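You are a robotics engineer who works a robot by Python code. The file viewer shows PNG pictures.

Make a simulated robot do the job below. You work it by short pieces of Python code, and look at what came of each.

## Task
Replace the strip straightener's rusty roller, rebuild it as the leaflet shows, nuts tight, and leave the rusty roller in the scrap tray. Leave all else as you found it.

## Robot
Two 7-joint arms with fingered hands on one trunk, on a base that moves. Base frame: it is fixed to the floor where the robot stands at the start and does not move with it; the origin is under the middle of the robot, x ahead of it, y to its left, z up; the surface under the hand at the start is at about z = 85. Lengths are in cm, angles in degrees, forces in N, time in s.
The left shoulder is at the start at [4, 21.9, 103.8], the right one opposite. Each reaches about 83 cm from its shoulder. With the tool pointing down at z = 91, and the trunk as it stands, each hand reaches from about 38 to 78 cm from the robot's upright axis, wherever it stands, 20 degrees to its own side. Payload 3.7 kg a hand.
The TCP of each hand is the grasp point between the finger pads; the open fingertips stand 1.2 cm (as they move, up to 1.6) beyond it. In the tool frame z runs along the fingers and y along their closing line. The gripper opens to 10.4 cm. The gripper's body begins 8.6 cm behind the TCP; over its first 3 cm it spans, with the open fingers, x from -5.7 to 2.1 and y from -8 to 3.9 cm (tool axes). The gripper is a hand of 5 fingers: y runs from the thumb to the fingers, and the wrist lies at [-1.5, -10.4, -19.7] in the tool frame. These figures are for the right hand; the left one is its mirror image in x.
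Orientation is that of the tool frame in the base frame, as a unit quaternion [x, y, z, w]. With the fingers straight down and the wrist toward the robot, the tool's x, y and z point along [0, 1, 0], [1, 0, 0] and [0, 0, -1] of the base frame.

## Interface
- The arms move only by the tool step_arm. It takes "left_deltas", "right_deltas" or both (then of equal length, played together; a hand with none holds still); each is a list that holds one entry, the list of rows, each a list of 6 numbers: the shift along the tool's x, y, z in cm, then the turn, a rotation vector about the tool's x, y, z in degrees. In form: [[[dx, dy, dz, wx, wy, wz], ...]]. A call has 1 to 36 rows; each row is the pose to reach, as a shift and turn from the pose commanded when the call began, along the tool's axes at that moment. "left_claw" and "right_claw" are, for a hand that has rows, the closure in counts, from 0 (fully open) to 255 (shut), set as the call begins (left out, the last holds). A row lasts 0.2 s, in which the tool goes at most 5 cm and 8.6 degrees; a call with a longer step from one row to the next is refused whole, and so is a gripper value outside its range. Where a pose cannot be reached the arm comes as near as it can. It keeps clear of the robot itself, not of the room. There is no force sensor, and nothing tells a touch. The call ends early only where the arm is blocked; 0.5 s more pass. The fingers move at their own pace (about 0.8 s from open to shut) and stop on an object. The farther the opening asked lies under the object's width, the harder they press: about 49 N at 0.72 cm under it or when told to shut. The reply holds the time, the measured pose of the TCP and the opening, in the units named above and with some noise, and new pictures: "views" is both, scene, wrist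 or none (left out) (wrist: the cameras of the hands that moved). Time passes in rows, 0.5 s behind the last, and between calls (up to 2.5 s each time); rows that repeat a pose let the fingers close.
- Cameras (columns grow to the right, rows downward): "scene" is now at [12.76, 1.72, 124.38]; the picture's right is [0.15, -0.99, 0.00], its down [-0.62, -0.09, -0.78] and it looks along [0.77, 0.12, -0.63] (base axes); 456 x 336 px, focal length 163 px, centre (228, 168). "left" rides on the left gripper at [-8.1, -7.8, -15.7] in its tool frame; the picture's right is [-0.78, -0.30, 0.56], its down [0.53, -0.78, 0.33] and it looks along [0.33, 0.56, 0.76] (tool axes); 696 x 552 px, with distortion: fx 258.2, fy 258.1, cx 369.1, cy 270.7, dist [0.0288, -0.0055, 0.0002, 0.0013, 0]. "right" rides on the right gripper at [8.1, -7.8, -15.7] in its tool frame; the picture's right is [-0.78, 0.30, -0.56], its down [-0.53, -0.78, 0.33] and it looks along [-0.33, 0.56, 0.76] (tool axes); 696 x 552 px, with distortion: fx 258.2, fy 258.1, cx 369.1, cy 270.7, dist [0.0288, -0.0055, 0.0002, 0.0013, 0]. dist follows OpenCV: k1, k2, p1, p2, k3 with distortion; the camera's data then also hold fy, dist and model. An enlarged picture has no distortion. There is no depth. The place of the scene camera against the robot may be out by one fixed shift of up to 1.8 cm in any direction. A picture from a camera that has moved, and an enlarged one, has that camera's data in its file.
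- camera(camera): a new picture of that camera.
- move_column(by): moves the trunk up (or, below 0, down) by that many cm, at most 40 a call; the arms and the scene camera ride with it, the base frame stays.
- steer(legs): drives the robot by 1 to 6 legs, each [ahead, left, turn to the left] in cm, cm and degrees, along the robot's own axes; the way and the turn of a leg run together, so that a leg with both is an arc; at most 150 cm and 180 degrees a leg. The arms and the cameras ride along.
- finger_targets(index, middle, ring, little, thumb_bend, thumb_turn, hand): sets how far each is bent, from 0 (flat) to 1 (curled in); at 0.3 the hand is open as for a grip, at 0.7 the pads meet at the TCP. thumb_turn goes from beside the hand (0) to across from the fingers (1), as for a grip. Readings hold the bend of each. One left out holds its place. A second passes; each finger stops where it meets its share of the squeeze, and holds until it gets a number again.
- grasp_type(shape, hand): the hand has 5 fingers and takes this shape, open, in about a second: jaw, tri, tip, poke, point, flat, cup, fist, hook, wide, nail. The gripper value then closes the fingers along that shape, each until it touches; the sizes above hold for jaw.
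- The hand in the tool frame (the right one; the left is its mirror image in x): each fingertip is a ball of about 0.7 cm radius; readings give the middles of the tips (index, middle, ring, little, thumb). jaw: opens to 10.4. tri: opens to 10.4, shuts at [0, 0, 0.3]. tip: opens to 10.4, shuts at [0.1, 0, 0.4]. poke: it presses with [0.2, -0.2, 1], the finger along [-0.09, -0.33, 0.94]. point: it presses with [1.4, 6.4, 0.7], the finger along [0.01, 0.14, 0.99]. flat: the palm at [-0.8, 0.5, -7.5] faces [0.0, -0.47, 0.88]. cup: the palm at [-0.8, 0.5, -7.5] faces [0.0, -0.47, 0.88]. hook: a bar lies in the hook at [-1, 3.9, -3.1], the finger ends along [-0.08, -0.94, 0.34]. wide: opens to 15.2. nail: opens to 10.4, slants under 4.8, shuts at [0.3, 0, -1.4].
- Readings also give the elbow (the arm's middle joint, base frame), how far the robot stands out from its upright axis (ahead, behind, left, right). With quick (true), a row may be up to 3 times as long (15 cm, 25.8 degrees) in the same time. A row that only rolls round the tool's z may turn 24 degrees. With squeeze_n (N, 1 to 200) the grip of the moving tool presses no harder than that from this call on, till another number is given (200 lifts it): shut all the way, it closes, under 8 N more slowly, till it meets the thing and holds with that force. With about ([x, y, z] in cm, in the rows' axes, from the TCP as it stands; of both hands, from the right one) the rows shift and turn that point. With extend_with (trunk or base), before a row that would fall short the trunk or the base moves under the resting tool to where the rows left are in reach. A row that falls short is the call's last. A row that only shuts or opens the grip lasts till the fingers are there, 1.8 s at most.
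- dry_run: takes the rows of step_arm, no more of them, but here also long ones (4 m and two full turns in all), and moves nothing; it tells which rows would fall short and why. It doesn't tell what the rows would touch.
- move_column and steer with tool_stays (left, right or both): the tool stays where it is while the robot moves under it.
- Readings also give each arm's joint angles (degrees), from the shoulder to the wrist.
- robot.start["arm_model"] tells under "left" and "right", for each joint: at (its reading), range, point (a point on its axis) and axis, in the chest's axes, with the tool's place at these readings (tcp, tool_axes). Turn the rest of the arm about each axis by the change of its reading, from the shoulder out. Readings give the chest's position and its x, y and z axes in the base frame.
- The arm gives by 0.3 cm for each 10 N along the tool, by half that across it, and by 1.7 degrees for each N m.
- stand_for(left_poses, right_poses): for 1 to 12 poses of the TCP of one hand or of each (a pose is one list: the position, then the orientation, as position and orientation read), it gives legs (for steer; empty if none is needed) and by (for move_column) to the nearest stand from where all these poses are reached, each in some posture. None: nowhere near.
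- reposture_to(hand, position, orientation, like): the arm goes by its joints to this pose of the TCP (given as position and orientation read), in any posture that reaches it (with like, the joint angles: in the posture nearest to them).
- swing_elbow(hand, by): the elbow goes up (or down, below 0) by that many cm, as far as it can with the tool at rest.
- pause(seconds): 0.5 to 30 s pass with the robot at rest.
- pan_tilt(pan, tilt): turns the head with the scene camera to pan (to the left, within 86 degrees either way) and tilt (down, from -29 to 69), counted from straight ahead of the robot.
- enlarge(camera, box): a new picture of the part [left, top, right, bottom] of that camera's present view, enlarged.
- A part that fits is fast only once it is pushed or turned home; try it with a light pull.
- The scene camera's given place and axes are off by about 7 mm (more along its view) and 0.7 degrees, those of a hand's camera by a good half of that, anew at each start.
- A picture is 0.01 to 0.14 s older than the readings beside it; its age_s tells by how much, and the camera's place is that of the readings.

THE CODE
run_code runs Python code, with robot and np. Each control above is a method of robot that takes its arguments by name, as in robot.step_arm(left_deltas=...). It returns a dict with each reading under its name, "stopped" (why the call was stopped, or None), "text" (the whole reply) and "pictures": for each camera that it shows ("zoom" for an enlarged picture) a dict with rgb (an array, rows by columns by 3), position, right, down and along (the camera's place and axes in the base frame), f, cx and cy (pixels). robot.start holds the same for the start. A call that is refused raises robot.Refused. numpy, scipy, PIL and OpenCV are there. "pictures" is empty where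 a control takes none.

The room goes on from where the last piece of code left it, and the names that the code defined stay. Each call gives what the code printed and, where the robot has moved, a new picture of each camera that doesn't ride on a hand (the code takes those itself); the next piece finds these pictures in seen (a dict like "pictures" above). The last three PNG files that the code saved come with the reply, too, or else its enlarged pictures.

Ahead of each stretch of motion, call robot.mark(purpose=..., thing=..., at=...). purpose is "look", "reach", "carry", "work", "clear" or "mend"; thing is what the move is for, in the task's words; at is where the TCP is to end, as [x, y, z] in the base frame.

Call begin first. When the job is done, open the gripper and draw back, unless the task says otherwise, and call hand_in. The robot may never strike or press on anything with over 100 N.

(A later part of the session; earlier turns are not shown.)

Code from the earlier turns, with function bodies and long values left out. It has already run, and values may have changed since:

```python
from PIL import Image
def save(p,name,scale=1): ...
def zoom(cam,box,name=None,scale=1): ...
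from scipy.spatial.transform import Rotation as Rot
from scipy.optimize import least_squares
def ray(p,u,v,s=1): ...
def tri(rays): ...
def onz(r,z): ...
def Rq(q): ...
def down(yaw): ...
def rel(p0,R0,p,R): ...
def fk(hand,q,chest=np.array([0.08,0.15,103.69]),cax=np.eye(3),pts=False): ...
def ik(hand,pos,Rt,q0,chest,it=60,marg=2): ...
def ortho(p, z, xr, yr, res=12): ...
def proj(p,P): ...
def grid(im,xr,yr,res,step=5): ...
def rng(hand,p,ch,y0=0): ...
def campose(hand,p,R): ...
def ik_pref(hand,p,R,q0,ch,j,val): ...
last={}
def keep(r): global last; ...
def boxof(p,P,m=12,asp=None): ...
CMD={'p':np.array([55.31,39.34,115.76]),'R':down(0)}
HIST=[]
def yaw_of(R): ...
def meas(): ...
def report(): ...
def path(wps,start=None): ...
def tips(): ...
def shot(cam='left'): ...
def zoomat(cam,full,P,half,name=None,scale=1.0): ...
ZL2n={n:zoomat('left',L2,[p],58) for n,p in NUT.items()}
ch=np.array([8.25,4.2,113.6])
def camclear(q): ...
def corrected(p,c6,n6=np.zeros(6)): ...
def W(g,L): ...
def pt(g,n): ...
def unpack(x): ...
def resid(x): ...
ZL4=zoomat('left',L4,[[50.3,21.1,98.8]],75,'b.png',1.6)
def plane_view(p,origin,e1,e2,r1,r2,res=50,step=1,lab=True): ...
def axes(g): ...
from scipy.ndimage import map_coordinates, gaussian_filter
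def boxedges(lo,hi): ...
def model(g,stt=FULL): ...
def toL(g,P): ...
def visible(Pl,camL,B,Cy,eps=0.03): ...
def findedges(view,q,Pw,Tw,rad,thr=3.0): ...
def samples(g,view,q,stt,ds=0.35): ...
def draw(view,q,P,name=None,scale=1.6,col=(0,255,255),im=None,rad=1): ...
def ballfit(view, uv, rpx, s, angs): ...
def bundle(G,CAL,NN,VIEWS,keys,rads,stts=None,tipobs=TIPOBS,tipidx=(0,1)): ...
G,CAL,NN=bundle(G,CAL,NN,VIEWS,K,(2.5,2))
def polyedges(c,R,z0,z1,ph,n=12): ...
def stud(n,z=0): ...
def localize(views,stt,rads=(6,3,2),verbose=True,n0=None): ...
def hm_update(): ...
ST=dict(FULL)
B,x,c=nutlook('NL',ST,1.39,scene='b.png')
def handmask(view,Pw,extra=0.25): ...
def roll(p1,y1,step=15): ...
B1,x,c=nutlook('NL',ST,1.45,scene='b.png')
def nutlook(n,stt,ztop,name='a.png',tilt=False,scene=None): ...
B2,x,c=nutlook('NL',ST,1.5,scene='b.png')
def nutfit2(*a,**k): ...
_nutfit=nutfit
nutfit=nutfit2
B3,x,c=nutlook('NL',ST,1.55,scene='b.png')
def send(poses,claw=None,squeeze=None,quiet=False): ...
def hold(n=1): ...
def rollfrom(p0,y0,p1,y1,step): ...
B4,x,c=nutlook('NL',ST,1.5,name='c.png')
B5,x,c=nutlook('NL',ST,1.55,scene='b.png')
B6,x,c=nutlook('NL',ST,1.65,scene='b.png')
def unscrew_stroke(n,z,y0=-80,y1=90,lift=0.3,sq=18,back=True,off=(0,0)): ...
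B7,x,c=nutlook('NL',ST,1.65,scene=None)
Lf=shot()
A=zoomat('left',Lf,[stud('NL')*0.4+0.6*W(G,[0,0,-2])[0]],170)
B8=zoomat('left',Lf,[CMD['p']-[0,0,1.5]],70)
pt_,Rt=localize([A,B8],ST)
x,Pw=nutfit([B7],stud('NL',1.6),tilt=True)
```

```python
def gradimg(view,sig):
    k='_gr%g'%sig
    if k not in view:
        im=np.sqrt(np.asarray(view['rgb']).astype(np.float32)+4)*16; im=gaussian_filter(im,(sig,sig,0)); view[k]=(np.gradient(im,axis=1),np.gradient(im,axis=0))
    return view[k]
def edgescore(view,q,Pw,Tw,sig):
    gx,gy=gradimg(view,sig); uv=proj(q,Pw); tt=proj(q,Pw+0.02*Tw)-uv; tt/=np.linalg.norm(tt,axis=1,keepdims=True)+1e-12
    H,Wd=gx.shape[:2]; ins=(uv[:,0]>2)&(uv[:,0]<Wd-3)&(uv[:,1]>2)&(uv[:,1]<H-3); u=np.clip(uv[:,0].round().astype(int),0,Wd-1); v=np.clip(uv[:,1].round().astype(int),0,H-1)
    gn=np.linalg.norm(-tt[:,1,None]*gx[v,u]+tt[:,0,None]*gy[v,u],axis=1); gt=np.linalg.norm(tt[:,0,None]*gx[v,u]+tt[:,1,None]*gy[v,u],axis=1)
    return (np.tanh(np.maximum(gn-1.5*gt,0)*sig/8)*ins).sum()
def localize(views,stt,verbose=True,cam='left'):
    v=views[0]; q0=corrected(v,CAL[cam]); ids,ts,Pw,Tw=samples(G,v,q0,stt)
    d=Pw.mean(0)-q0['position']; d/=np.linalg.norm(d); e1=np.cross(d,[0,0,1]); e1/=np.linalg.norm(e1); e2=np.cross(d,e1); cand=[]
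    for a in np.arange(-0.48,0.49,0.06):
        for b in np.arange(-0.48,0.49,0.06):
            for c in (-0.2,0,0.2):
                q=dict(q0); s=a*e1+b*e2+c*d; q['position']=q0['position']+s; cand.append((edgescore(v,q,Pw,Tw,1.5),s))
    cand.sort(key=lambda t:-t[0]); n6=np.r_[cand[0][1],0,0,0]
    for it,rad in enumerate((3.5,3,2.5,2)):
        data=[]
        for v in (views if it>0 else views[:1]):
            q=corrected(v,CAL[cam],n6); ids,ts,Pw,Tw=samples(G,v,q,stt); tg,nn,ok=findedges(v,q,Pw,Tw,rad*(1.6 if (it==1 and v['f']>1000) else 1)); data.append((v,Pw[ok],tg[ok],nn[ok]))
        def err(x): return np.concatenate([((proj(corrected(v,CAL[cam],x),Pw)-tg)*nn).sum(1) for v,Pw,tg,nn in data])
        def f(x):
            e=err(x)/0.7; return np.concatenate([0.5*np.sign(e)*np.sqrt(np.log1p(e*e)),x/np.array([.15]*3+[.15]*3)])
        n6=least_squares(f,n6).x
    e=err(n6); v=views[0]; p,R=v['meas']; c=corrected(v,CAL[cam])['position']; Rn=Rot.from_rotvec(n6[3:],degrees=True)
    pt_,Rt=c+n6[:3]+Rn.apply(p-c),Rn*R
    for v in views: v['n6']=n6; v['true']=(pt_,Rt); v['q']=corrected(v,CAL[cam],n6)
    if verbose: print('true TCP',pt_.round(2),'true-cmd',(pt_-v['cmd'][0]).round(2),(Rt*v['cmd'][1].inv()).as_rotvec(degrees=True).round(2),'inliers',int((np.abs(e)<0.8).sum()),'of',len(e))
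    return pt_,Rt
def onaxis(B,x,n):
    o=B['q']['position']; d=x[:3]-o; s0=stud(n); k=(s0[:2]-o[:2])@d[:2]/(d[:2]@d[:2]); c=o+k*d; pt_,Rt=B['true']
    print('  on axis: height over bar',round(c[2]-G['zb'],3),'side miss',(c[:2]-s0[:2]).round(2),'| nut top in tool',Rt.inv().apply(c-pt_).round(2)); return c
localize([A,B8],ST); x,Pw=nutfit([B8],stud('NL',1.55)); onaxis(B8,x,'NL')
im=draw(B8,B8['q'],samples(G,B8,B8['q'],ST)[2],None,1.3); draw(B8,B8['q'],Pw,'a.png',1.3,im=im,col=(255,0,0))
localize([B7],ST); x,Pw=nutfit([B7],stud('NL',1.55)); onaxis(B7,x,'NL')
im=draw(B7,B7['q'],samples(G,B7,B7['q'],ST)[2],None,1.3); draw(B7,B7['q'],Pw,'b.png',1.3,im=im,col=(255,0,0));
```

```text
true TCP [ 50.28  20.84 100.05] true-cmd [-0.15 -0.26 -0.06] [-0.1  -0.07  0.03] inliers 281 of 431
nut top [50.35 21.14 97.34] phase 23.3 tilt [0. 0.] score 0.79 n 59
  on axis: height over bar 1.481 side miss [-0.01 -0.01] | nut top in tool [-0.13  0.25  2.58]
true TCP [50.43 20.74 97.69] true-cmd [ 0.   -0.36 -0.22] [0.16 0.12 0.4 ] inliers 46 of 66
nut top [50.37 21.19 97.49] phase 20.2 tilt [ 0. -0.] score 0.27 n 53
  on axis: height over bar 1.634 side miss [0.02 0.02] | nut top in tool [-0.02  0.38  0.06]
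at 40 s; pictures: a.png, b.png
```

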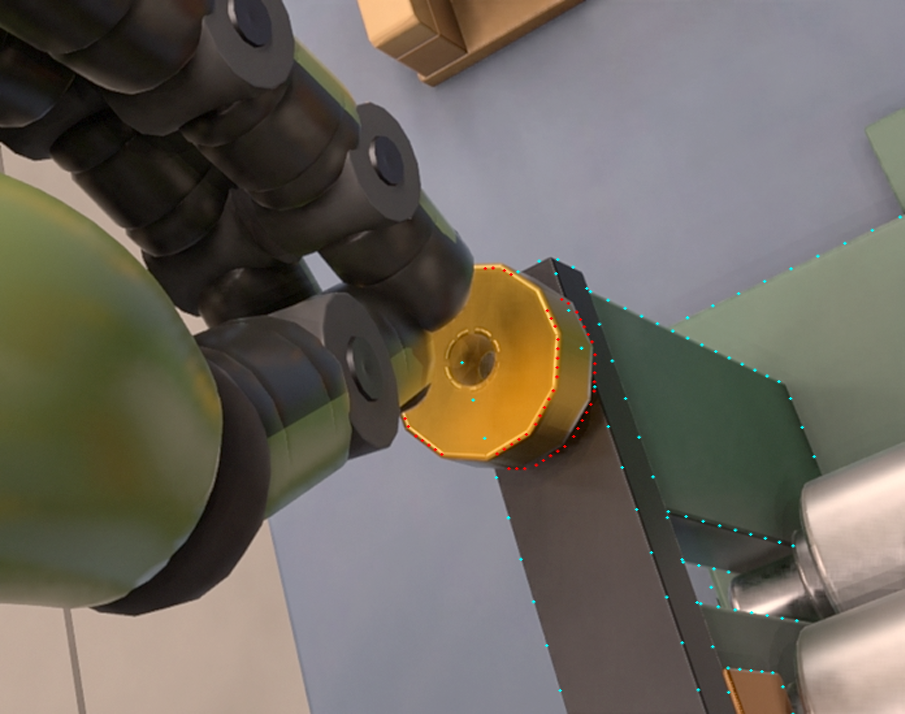

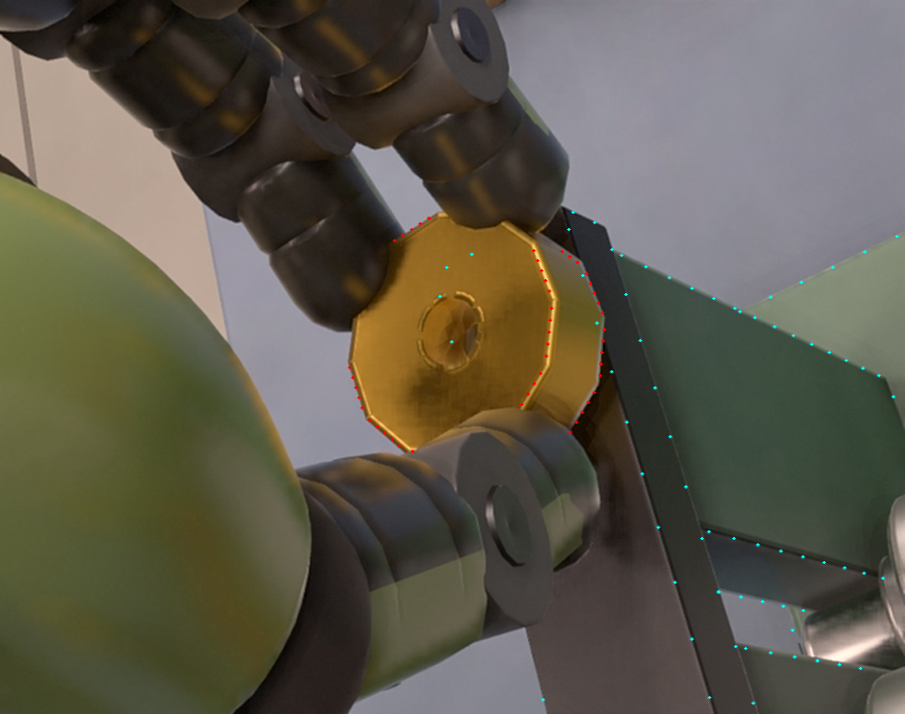

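```python
rows=[];rhs=[]
for nm,v in [('L2',None),('L4',ZL4),('B',B),('B1',B1),('B2',B2),('B3',B3),('B4',B4),('B5',B5),('B6',B6),('B7',B7),('B8',B8)]:
    if v is None: continue
    pt_,Rt=v['true']; p,R=v['meas']; pc,Rc=v['cmd']
    print(nm,round(yaw_of(R)),'true-meas tool',R.inv().apply(pt_-p).round(2),'true-cmd tool',R.inv().apply(pt_-pc).round(2),'meas-cmd tool',R.inv().apply(p-pc).round(2),'rot true-meas tool',(R.inv()*Rt).as_rotvec(degrees=True).round(2),'rot meas-cmd tool',(Rc.inv()*R).as_rotvec(degrees=True).round(2))
    rows.append(np.hstack([R.as_matrix()[:2,:2],np.eye(2)])); rhs.append((pt_-p)[:2])
sol=np.linalg.lstsq(np.vstack(rows),np.concatenate(rhs),rcond=None)[0]; print('tool offset',sol[:2],'world offset',sol[2:])
for h in HIST: print(round(yaw_of(h[1])),(h[2]-h[0]).round(2),h[1].inv().apply(h[2]-h[0]).round(2),h[4]['left_opening'])
```

```text
L4 -80 true-meas tool [-0.   -0.01 -0.08] true-cmd tool [-0.15 -0.    0.01] meas-cmd tool [-0.15  0.    0.09] rot true-meas tool [-0.03  0.02  0.23] rot meas-cmd tool [-0.2  -0.36  0.02]
B -80 true-meas tool [ 0.1  -0.02  0.05] true-cmd tool [0.01 0.08 0.2 ] meas-cmd tool [-0.09  0.11  0.15] rot true-meas tool [ 0.02 -0.02 -0.07] rot meas-cmd tool [-0.21 -0.25  0.13]
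B1 20 true-meas tool [-0.14 -0.1  -0.01] true-cmd tool [-0.08  0.02  0.11] meas-cmd tool [0.06 0.12 0.12] rot true-meas tool [0.1  0.1  0.15] rot meas-cmd tool [-0.25  0.04 -0.2 ]
B2 90 true-meas tool [-0.02 -0.16 -0.04] true-cmd tool [-0.11 -0.03  0.08] meas-cmd tool [-0.09  0.13  0.12] rot true-meas tool [ 0.01 -0.02  0.19] rot meas-cmd tool [-0.23 -0.23 -0.23]
B3 90 true-meas tool [-0.02 -0.14 -0.04] true-cmd tool [-0.07 -0.09  0.21] meas-cmd tool [-0.05  0.05  0.25] rot true-meas tool [-0.05 -0.13 -0.05] rot meas-cmd tool [-0.11 -0.11 -0.34]
B4 -80 true-meas tool [ 0.12 -0.18 -0.01] true-cmd tool [ 0.06 -0.24  0.09] meas-cmd tool [-0.06 -0.06  0.1 ] rot true-meas tool [-0.06  0.05 -0.33] rot meas-cmd tool [-0.33 -0.14  0.02]
B5 90 true-meas tool [ 0.03 -0.16 -0.01] true-cmd tool [-0.2  -0.24  0.01] meas-cmd tool [-0.23 -0.08  0.02] rot true-meas tool [-0.04 -0.07  0.06] rot meas-cmd tool [-0.23 -0.11 -0.11]
B6 90 true-meas tool [ 0.03 -0.16  0.02] true-cmd tool [-0.1  -0.23  0.15] meas-cmd tool [-0.12 -0.07  0.13] rot true-meas tool [ 0.03 -0.1   0.04] rot meas-cmd tool [-0.23  0.   -0.11]
B7 90 true-meas tool [ 0.04 -0.31  0.  ] true-cmd tool [-0.   -0.36  0.22] meas-cmd tool [-0.04 -0.05  0.22] rot true-meas tool [ 0.07 -0.1  -0.06] rot meas-cmd tool [-0.23  0.23 -0.34]
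B8 90 true-meas tool [-0.07 -0.16  0.02] true-cmd tool [ 0.15 -0.26  0.06] meas-cmd tool [ 0.22 -0.1   0.04] rot true-meas tool [-0.02 -0.07 -0.03] rot meas-cmd tool [ 0.11 -0.   -0.  ]
tool offset [ 0.029 -0.125] world offset [ 0.041 -0.063]
-55 [-0.04 -0.01  0.33] [-0.04 -0.01 -0.33] 5.12
-135 [ 0.01 -0.31  0.29] [ 0.23  0.21 -0.29] 5.12
-80 [-0.15 -0.03 -0.09] [-0.15  0.    0.09] 5.12
-80 [-0.13 -0.06 -0.13] [-0.14  0.04  0.13] 5.12
-80 [-0.07 -0.12 -0.15] [-0.09  0.11  0.15] 2.14
20 [ 0.09  0.1  -0.12] [0.06 0.12 0.12] 1.38
90 [ 0.09  0.13 -0.12] [-0.09  0.13  0.12] 1.37
90 [ 0.05  0.05 -0.25] [-0.05  0.05  0.25] 1.39
-80 [-0.07  0.05 -0.1 ] [-0.06 -0.06  0.1 ] 4.34
-80 [-0.07  0.   -0.14] [-0.07 -0.01  0.14] 2.02
90 [ 0.23 -0.08 -0.02] [-0.23 -0.08  0.02] 1.68
90 [ 0.12 -0.07 -0.13] [-0.12 -0.07  0.13] 1.67
-80 [-0.18 -0.07 -0.07] [-0.19  0.04  0.07] 4.37
-80 [-0.16  0.07 -0.07] [-0.14 -0.1   0.07] 1.79
90 [ 0.04 -0.05 -0.22] [-0.04 -0.05  0.22] 1.59
90 [-0.22 -0.1  -0.04] [ 0.22 -0.1   0.04] 0.0
at 40 s; pictures: none, as the robot has not moved
```

```python
STORE=[]
def devlook(stt,center=None,half=60,verbose=True):
    Lf=shot(); c=CMD['p'] if center is None else center
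    A=zoomat('left',Lf,[W(G,[0,0,-2])[0]*0.6+0.4*np.r_[c[:2],G['zb']]],170); B=zoomat('left',Lf,[c],half)
    A['stt']=B['stt']=stt; localize([A,B],stt,verbose); STORE.append((A,B)); return A,B
def nutlook(n,stt,ztop,name='a.png',tilt=False,scene=None):
    A,B=devlook(stt,stud(n,ztop)); x,Pw=nutfit([B],stud(n,ztop),tilt=tilt); c=onaxis(B,x,n)
    if name: im=draw(B,B['q'],samples(G,B,B['q'],stt)[2],None,1.2); draw(B,B['q'],Pw,name,1.2,im=im,col=(255,0,0))
    if scene: zoomat('scene',shot('scene'),[CMD['p']],38,scene,1.8)
    return B,x,c
robot.mark(purpose='mend',thing='near left nut',at=[50.5,21.2,97.4])
p=np.r_[stud('NL')[:2]+[0.08,0.1],97.42]
send(hold(1)+path([(p+[0,0,0.5],CMD['R'],1.1),(p,CMD['R'],0.5)]),claw=155)
B9,x,c=nutlook('NL',ST,1.5,tilt=True)
```

```text
t=41.6 cmd [50.51 21.2  97.42] yaw 90.0 | meas-cmd [-0.14 -0.13 -0.12] [-0.11  0.11  0.  ] | open 4.16 | q [124, 20, -124, 106, 106, -98, 162] chest z 113.7
true TCP [50.49 20.99 97.52] true-cmd [-0.02 -0.21  0.1 ] [-0.14  0.    0.  ] inliers 257 of 372
nut top [50.38 21.12 97.49] phase 20.2 tilt [ 1.4 -0.9] score 0.53 n 80
  on axis: height over bar 1.57 side miss [-0.01 -0.01] | nut top in tool [ 0.07  0.1  -0.05]
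at 42 s; pictures: scene, a.png
```

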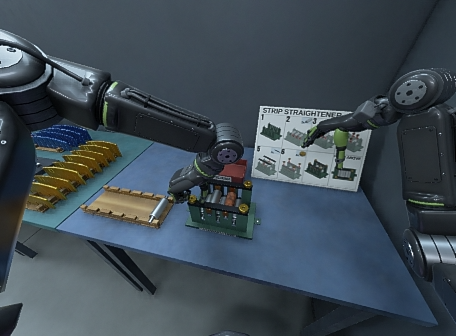

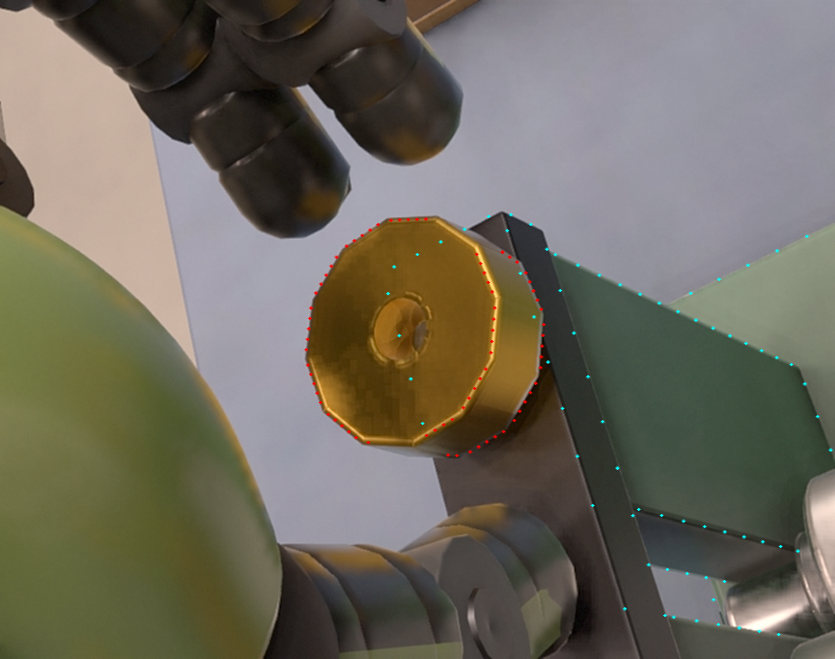

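```python
send(path([(CMD['p']+[-0.04,0,-0.12],CMD['R'],1)]),claw=255,squeeze=12); print(tips()[[0,1,4]].tolist())
B10,x,c=nutlook('NL',ST,1.57,name='c.png')
send(path([(CMD['p']+[0,0,0.4],CMD['R'],0.2)])); print(tips()[[0,1,4]].tolist())
B11,x,c=nutlook('NL',ST,1.7)
```

```text
t=42.2 cmd [50.47 21.2  97.3 ] yaw 90.0 | meas-cmd [-0.2   0.02 -0.09] [-0.11  0.11  0.  ] | open 3.2 | q [123, 20, -124, 107, 105, -98, 163] chest z 113.7
[[-0.96, 2.11, 0.42], [0.86, 2.17, 0.25], [0.03, -2.28, 0.33]]
true TCP [50.32 21.06 97.18] true-cmd [-0.15 -0.14 -0.12] [-0.17  0.02  0.04] inliers 260 of 378
nut top [50.4  21.12 97.53] phase 21.0 tilt [ 0. -0.] score 0.5 n 81
  on axis: height over bar 1.586 side miss [-0. -0.] | nut top in tool [-0.1   0.04 -0.4 ]
t=43.4 cmd [50.47 21.2  97.7 ] yaw 90.0 | meas-cmd [-0.15  0.02 -0.21] [-0.11  0.11  0.  ] | open 1.83 | q [124, 20, -124, 107, 106, -98, 162] chest z 113.71
[[-0.82, 1.53, 0.4], [0.86, 1.42, 0.43], [-0.06, -1.9, 0.32]]
true TCP [50.41 21.14 97.56] true-cmd [-0.05 -0.06 -0.14] [-0.05  0.06  0.06] inliers 253 of 366
nut top [50.37 21.17 97.45] phase 21.2 tilt [ 0. -0.] score 0.31 n 55
  on axis: height over bar 1.582 side miss [0.01 0.01] | nut top in tool [-0.02 -0.04 -0.01]
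at 43 s; pictures: scene, c.png, a.png
```

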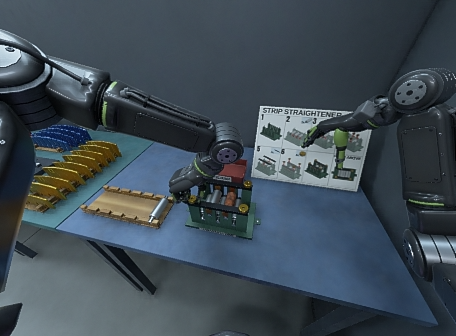

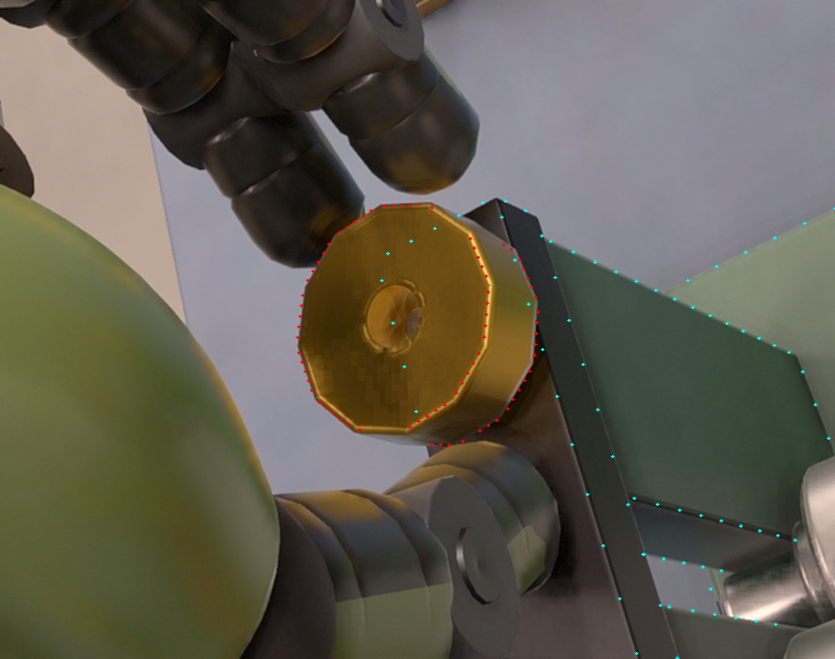

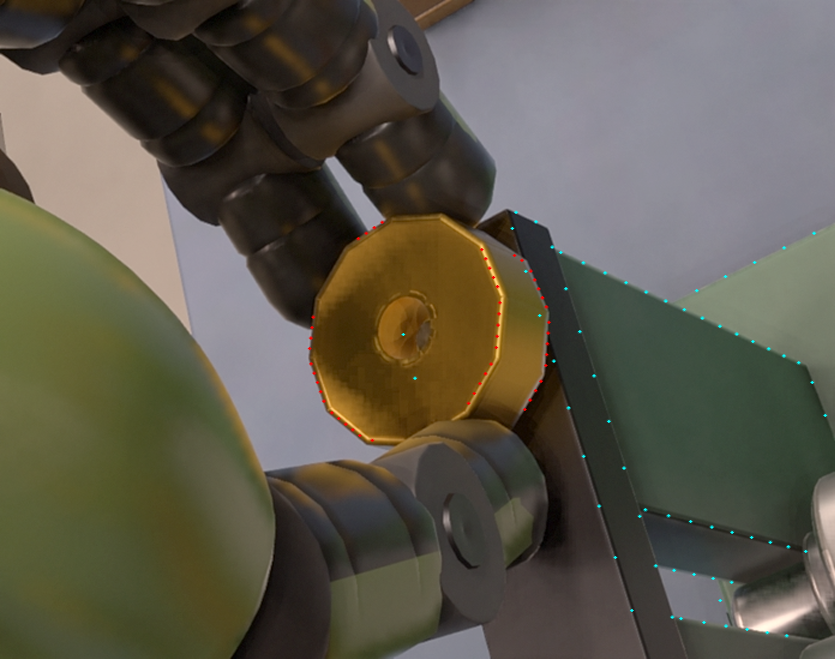

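```python
send(path([(CMD['p']+[0,0,0.3],CMD['R'],0.15)])); print(tips()[[0,1,4]].tolist())
B12,x,c=nutlook('NL',ST,1.7)
```

```text
t=44.1 cmd [50.47 21.2  98.  ] yaw 90.0 | meas-cmd [-0.19 -0.1  -0.38] [0.   0.23 0.11] | open 1.73 | q [124, 20, -124, 106, 106, -99, 162] chest z 113.71
[[-0.95, 1.61, 0.43], [0.86, 1.42, 0.43], [-0.06, -1.9, 0.32]]
true TCP [50.3  20.95 97.67] true-cmd [-0.16 -0.24 -0.33] [0.05 0.13 0.04] inliers 279 of 374
nut top [50.37 21.16 97.45] phase 21.4 tilt [ 0. -0.] score 0.34 n 58
  on axis: height over bar 1.583 side miss [0. 0.] | nut top in tool [-0.13  0.15  0.1 ]
at 44 s; pictures: scene, a.png
```

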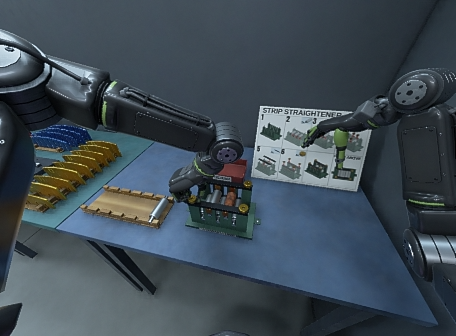

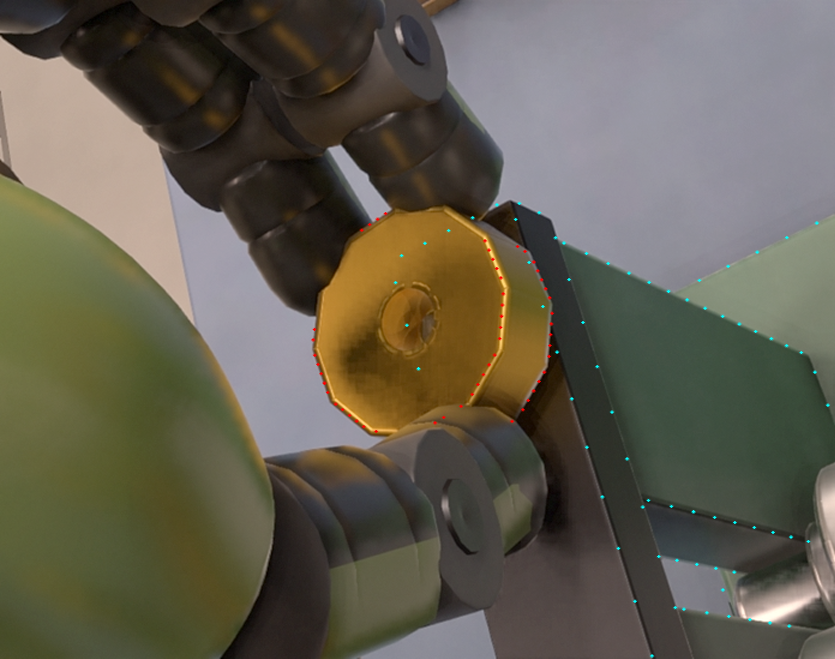

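```python
q=np.array([107,60,-104,110,120,-56,-38.]); s=''
for y in range(-80,-141,-10):
    q,e=ik('left',stud('NL',1.5),down(y).as_matrix(),q,ch,100); s+=f' {y}:{camclear(q):.1f}'
print(s,q.round(0))
rows=[rel(CMD['p'],CMD['R'],stud('NL',1.5),down(y)) for y in list(range(75,-111,-15))+list(range(-95,131,15))]
print(robot.dry_run(left_deltas=[rows])['text'].split('\n')[0],len(rows))
```

```text
-80:10.2 -90:9.4 -100:8.4 -110:7.2 -120:5.9 -130:4.9 -140:4.2 [ 99.  41. -98.  86. 134. -93. -96.]
left hand would fall short: row 13, 14, 15 (row 13: joint 3, 7 at its end (1 is at the shoulder); short by 0.2 cm and 127.0 degrees; another posture of the arm reaches the last pose; with extend_with the robot looks for a place from which the rows are in reach) 29
at 44 s; pictures: scene
```

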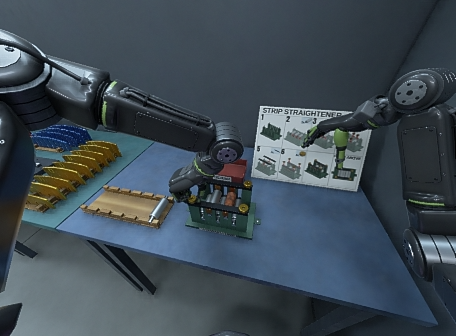

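```python
def mkrows(poses):
    rows=[];prev=np.zeros(3)
    for p,R in poses:
        r=np.array(rel(CMD['p'],CMD['R'],p,R)); rv=r[3:]; a=np.linalg.norm(rv)
        if a>1e-6:
            alt=rv*(a-360)/a
            if np.linalg.norm(alt-prev)<np.linalg.norm(rv-prev): rv=alt
        prev=rv; rows.append([float(x) for x in np.r_[r[:3],rv]])
    return rows
def send(poses,claw=None,squeeze=None,quiet=False):
    r=None
    for i in range(0,len(poses),36):
        ch_=poses[i:i+36]; kw=dict(left_deltas=[mkrows(ch_)])
        if claw is not None and i==0: kw['left_claw']=int(claw)
        if squeeze is not None and i==0: kw['squeeze_n']=squeeze
        r=keep(robot.step_arm(**kw))
        if r.get('stopped'):
            print(r['text']); CMD['p'],CMD['R']=meas(); raise RuntimeError('stopped: '+str(r['stopped']))
        CMD['p'],CMD['R']=np.array(ch_[-1][0],float),ch_[-1][1]
        HIST.append((CMD['p'].copy(),CMD['R'],*meas(),last))
        extra=[l for l in r['text'].split('\n') if ('short' in l or 'blocked' in l)]
        if extra: print('NOTE',extra)
        if np.linalg.norm(meas()[0]-CMD['p'])>1.0 or (meas()[1]*CMD['R'].inv()).magnitude()>np.radians(4):
            print(r['text']); raise RuntimeError('far from the commanded pose')
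    if not quiet: report()
    return r
def dry(poses):
    return robot.dry_run(left_deltas=[mkrows(poses[:36])])['text'].split('\n')[0]
def toolofs(yaw,o=(0,0.1)): return down(yaw).apply([o[0],o[1],0])
def arc(n,z0,z1,y0,y1,step):
    s0=stud(n); tot=y1-y0; k=max(2,int(np.ceil(abs(tot)/step))+1); w=np.ones(k); w[0]=w[-1]=0.5; s=np.cumsum(w)/w.sum()
    return [(np.r_[s0[:2],z0+(z1-z0)*t]+toolofs(y0+tot*t),down(y0+tot*t)) for t in s]
def unscrew_stroke(n,h,y0=-90,y1=100,lift=0.3,sq=14,back=True):
    z=G['zb']+h-0.12
    if back: send(hold(1)+arc(n,CMD['p'][2],z,yaw_of(CMD['R']),y0,20),claw=156,quiet=True)
    send(hold(1),claw=255,squeeze=sq,quiet=True)
    rows=arc(n,z,z+0.05,y0,y1,16); k=len(rows)
    rows=[(p+np.array([0,0,lift*max(0,(i-(k-4))/3)]),R) for i,(p,R) in enumerate(rows)]
    send(rows)
print(dry(arc('NL',98,97.5,90,-90,20)))
robot.mark(purpose='work',thing='near left nut',at=[50.43,21.1,97.7])
h=1.583; turned=501
for i in range(2):
    unscrew_stroke('NL',h); turned+=190
    Bx,x,c=nutlook('NL',ST,h+0.1,name='ab'[i]+'.png'); h2=c[2]-G['zb']; print('turned',turned,'height',round(h2,3))
    if h2>h+0.15: break
    h=h+0.053
```

```text
every row is in reach
t=52.0 cmd [50.41 21.2  97.8 ] yaw 100.0 | meas-cmd [ 0.02 -0.04 -0.32] [0.23 0.02 0.33] | open 1.86 | q [121, 19, -122, 102, 110, -102, 169] chest z 113.56
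true TCP [50.63 21.   97.63] true-cmd [ 0.22 -0.2  -0.18] [ 0.19 -0.06  0.22] inliers 256 of 329
nut top [50.57 21.01 97.83] phase 28.3 tilt [-0.  0.] score 0.51 n 51
  on axis: height over bar 1.609 side miss [0.   0.01] | nut top in tool [0.17 0.14 0.03]
turned 691 height 1.609
t=61.3 cmd [50.41 21.2  97.86] yaw 100.0 | meas-cmd [ 0.03 -0.05 -0.19] [ 0.26 -0.32  0.21] | open 1.77 | q [122, 19, -124, 102, 110, -101, 169] chest z 113.64
true TCP [50.58 21.02 97.75] true-cmd [ 0.17 -0.18 -0.11] [ 0.3  -0.33 -0.01] inliers 258 of 329
nut top [50.46 21.08 97.71] phase 10.1 tilt [0. 0.] score 0.69 n 52
  on axis: height over bar 1.671 side miss [0.   0.01] | nut top in tool [0.13 0.11 0.08]
turned 881 height 1.671
at 61 s; pictures: scene, a.png, b.png
```

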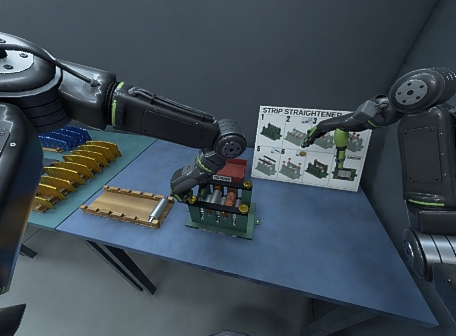

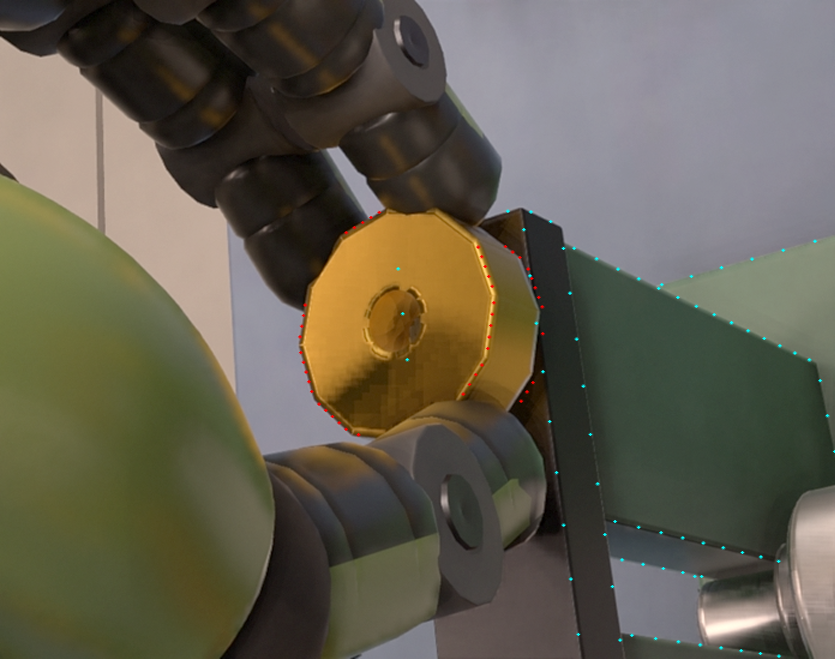

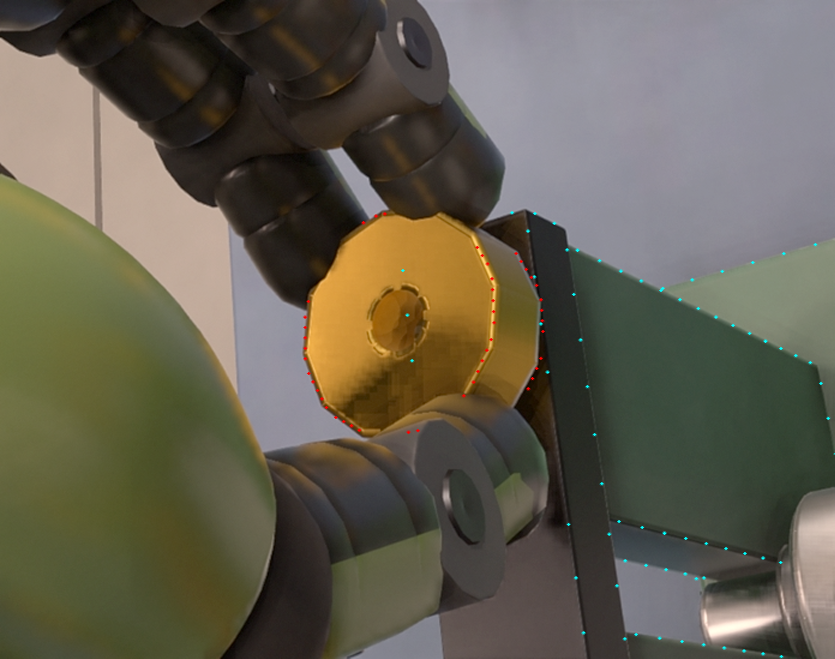

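```python
import functools
_nutfit=functools.partial(_nutfit,th=1.0) if not isinstance(_nutfit,functools.partial) else _nutfit
for i in range(2):
    unscrew_stroke('NL',h); turned+=190
    Bx,x,c=nutlook('NL',ST,h+0.1,name='ab'[i]+'.png'); h2=c[2]-G['zb']; print('turned',turned,'height',round(h2,3),'expected',round(h+0.053,3))
    if h2>h+0.13: break
    h=h+0.053
```

```text
t=69.8 cmd [50.41 21.2  97.91] yaw 100.0 | meas-cmd [ 0.18  0.09 -0.24] [ 0.14 -0.33 -0.13] | open 1.58 | q [122, 19, -123, 102, 110, -102, 169] chest z 113.67
true TCP [50.43 20.99 97.71] true-cmd [ 0.02 -0.2  -0.2 ] [ 0.05 -0.3  -0.35] inliers 94 of 217
nut top [50.33 21.16 97.58] phase 12.8 tilt [0. 0.] score 0.25 n 48
  on axis: height over bar 1.748 side miss [-0.   -0.01] | nut top in tool [-0.01  0.1  -0.03]
turned 1071 height 1.748 expected 1.742
t=78.2 cmd [50.41 21.2  97.96] yaw 100.0 | meas-cmd [-0.05  0.1  -0.21] [ 0.03 -0.34 -0.24] | open 1.54 | q [122, 20, -123, 102, 110, -102, 169] chest z 113.53
true TCP [50.53 21.19 97.72] true-cmd [ 0.12 -0.01 -0.25] [ 0.05 -0.3  -0.33] inliers 257 of 336
nut top [50.56 21.02 97.98] phase 27.8 tilt [0. 0.] score 0.41 n 56
  on axis: height over bar 1.775 side miss [0.   0.01] | nut top in tool [ 0.11 -0.07 -0.05]
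turned 1261 height 1.775 expected 1.795
at 78 s; pictures: scene, a.png, b.png
```

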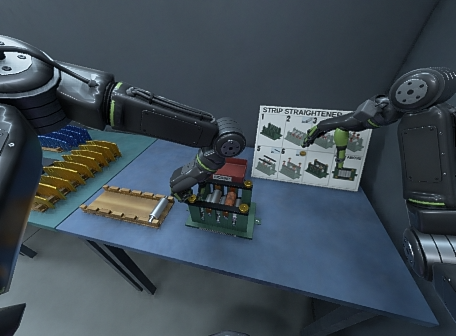

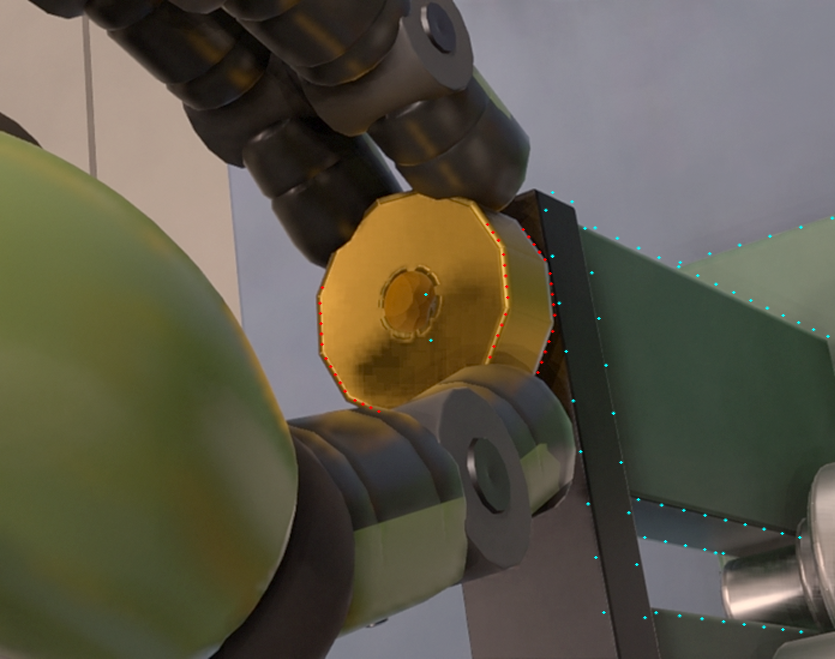

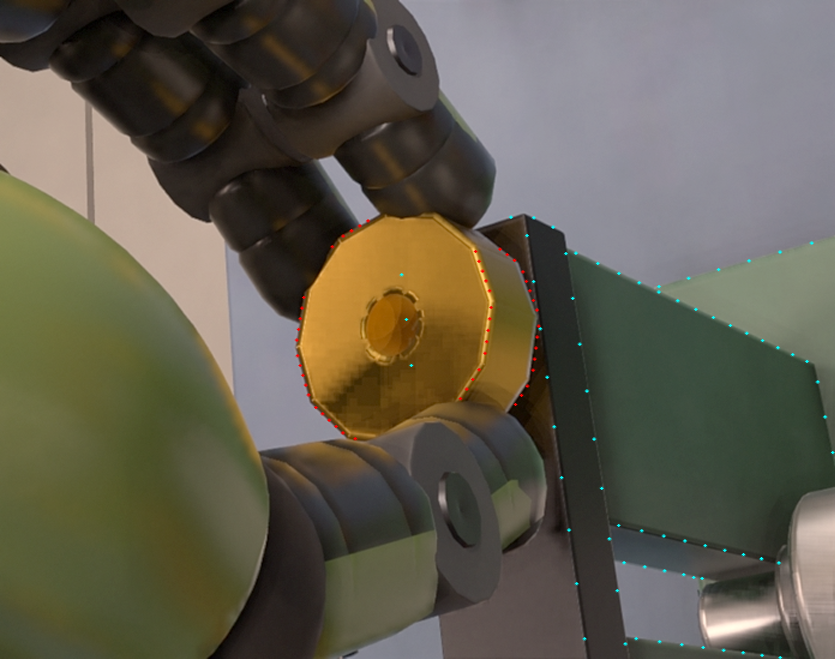

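```python
z=zoom('right',[375,135,465,215],'a.png',1.6)
v=ZL2n['NL']; q=corrected(v,CAL['left'],NN[2])
im=None
for hh,col in ((0.6,(255,0,0)),(0.8,(0,255,0)),(1.0,(0,0,255)),(1.39,(0,255,255))):
    im=draw(v,q,[stud('NL',hh)],None,4,col,im,2)
uv=(proj(q,stud('NL',1.2))[0]*4).astype(int); Image.fromarray(im[uv[1]-200:uv[1]+200,uv[0]-250:uv[0]+250]).resize((1000,800),Image.LANCZOS).save('b.png')
A_,B_=STORE[-2]; draw(A_,A_['q'],samples(G,A_,A_['q'],ST)[2],'c.png',1.4); print(A_['n6'],A_['age_s'],B_['age_s'])
```

```text
[-0.17  -0.309  0.046 -0.091  0.033 -0.218] 0.135 0.135
at 78 s; pictures: a.png, b.png, c.png
```

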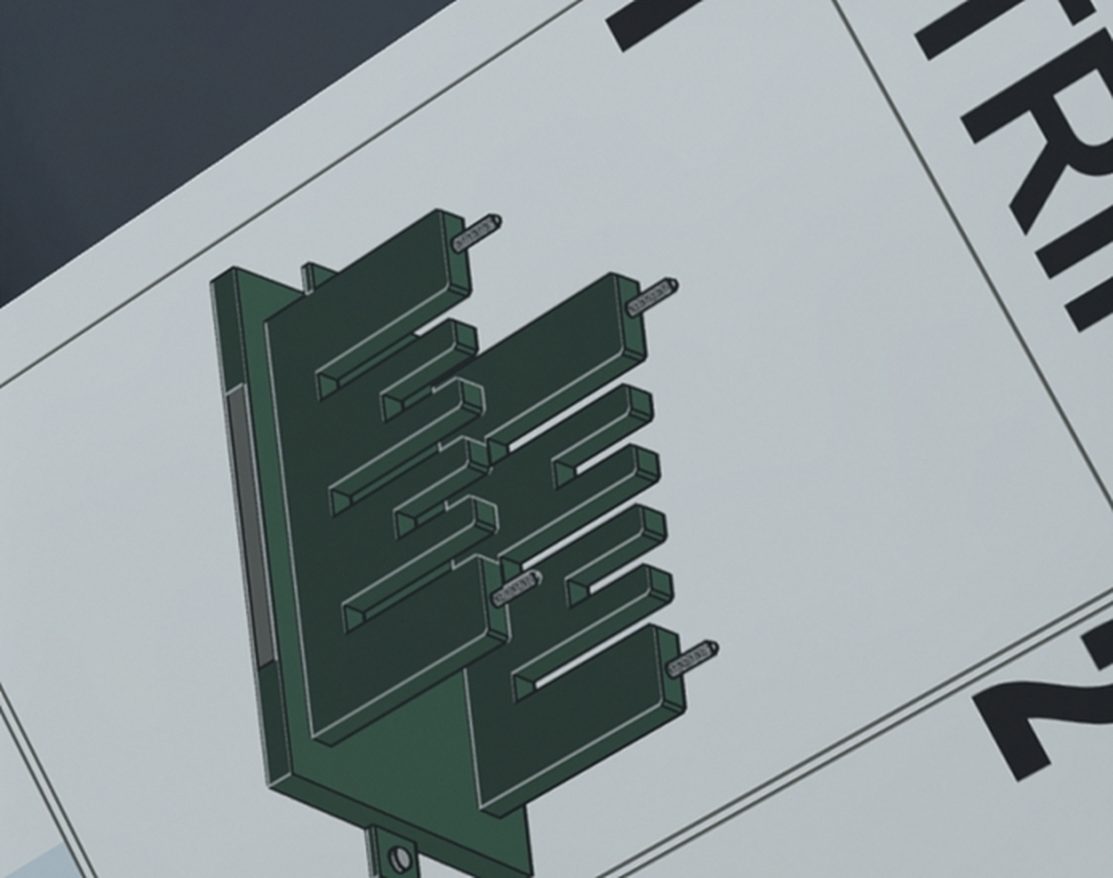

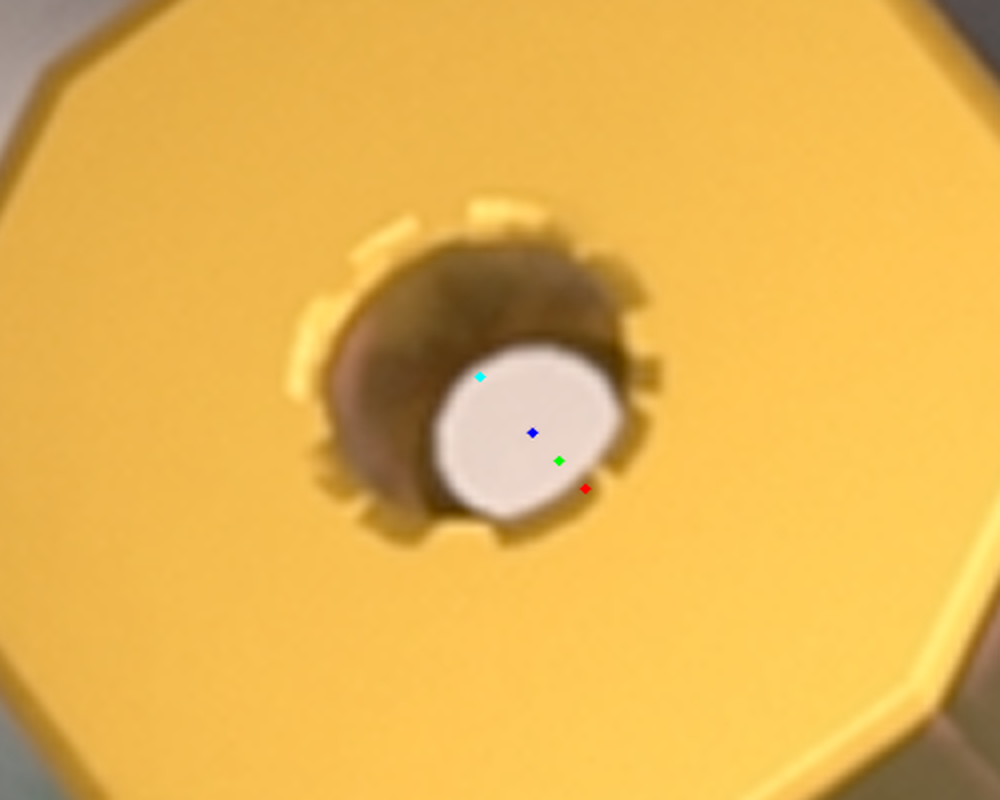

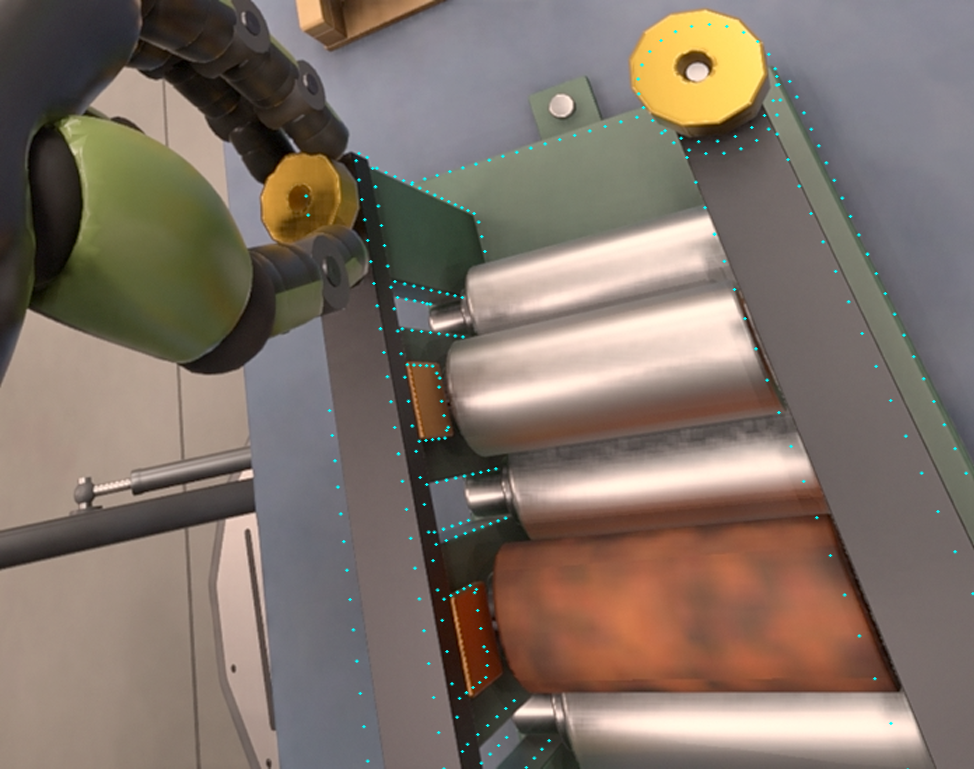

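```python
def localize(views,stt,verbose=True,cam='left'):
    v=views[0]; q0=corrected(v,CAL[cam]); ids,ts,Pw,Tw=samples(G,v,q0,stt)
    d=Pw.mean(0)-q0['position']; d/=np.linalg.norm(d); e1=np.cross(d,[0,0,1]); e1/=np.linalg.norm(e1); e2=np.cross(d,e1); cand=[]
    for a in np.arange(-0.48,0.49,0.06):
        for b in np.arange(-0.48,0.49,0.06):
            for c in (-0.24,-0.08,0.08,0.24):
                q=dict(q0); s=a*e1+b*e2+c*d; q['position']=q0['position']+s; cand.append((edgescore(v,q,Pw,Tw,2.0),s))
    cand.sort(key=lambda t:-t[0]); starts=[]
    for sc,s in cand:
        if all(np.linalg.norm(s-t)>0.17 for t in starts): starts.append(s)
        if len(starts)==4: break
    def icp(n6,vs,rads):
        for it,rad in enumerate(rads):
            data=[]; tot=0
            for v in vs:
                q=corrected(v,CAL[cam],n6); ids,ts,Pw,Tw=samples(G,v,q,stt); tg,nn,ok=findedges(v,q,Pw,Tw,rad*(1.6 if (it==0 and v['f']>1000) else 1)); data.append((v,Pw[ok],tg[ok],nn[ok]))
            def err(x): return np.concatenate([((proj(corrected(v,CAL[cam],x),Pw)-tg)*nn).sum(1) for v,Pw,tg,nn in data])
            def f(x):
                e=err(x)/(0.7 if rad<4 else 1.5); return np.concatenate([0.5*np.sign(e)*np.sqrt(np.log1p(e*e)),x/np.array([.15]*3+[.15]*3)])
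            n6=least_squares(f,n6).x
        return n6,err(n6)
    res=[icp(np.r_[s,0,0,0],views[:1],(6,4,3,2)) for s in starts+[np.zeros(3)]]
    n6=max(res,key=lambda t:(np.abs(t[1])<0.8).sum())[0]; n6,e=icp(n6,views,(3,2.5,2))
    v=views[0]; p,R=v['meas']; c=corrected(v,CAL[cam])['position']; Rn=Rot.from_rotvec(n6[3:],degrees=True)
    pt_,Rt=c+n6[:3]+Rn.apply(p-c),Rn*R
    for v in views: v['n6']=n6; v['true']=(pt_,Rt); v['q']=corrected(v,CAL[cam],n6); v['qual']=(int((np.abs(e)<0.8).sum()),len(e))
    if verbose: print('true TCP',pt_.round(2),'true-cmd',(pt_-v['cmd'][0]).round(2),(Rt*v['cmd'][1].inv()).as_rotvec(degrees=True).round(2),'inliers',int((np.abs(e)<0.8).sum()),'of',len(e))
    return pt_,Rt
localize([A_,B_],ST); x,Pw=nutfit([B_],stud('NL',1.75)); onaxis(B_,x,'NL')
for i in range(3):
    unscrew_stroke('NL',h); turned+=190
    Bx,x,c=nutlook('NL',ST,h+0.1,name='abc'[i]+'.png'); h2=c[2]-G['zb']; print('turned',turned,'height',round(h2,3),'expected',round(h+0.053,3))
    if h2>h+0.11 or np.linalg.norm(c[:2]-stud('NL')[:2])>0.04: break
    h=h+0.053
```

```text
true TCP [50.4  21.01 97.76] true-cmd [-0.01 -0.19 -0.15] [ 0.05 -0.3  -0.39] inliers 76 of 233
nut top [50.29 21.17 97.62] phase 12.9 tilt [0. 0.] score 0.22 n 48
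  on axis: height over bar 1.841 side miss [-0.01 -0.01] | nut top in tool [-0.03  0.08 -0.08]
t=86.5 cmd [50.41 21.2  98.02] yaw 100.0 | meas-cmd [ 0.02 -0.17 -0.37] [ 0.12 -0.1   0.1 ] | open 1.67 | q [123, 19, -124, 102, 111, -101, 169] chest z 113.72
true TCP [50.47 20.98 97.73] true-cmd [ 0.06 -0.22 -0.28] [ 0.17 -0.15 -0.02] inliers 264 of 327
nut top [50.54 21.03 98.  ] phase 4.1 tilt [0. 0.] score 0.59 n 58
  on axis: height over bar 1.826 side miss [0. 0.] | nut top in tool [ 0.01  0.13 -0.08]
turned 1451 height 1.826 expected 1.848
t=95.1 cmd [50.41 21.2  98.07] yaw 100.0 | meas-cmd [0.12 0.17 0.  ] [ 0.37 -0.31  0.33] | open 1.63 | q [122, 20, -122, 102, 110, -103, 169] chest z 113.54
true TCP [50.67 21.29 98.13] true-cmd [0.26 0.09 0.06] [ 0.44 -0.29  0.27] inliers 255 of 333
nut top [50.57 20.89 98.38] phase 17.9 tilt [0. 0.] score 0.65 n 48
  on axis: height over bar 2.062 side miss [-0.05 -0.08] | nut top in tool [ 0.34 -0.21  0.07]
turned 1641 height 2.062 expected 1.901
at 95 s; pictures: scene, a.png, b.png
```

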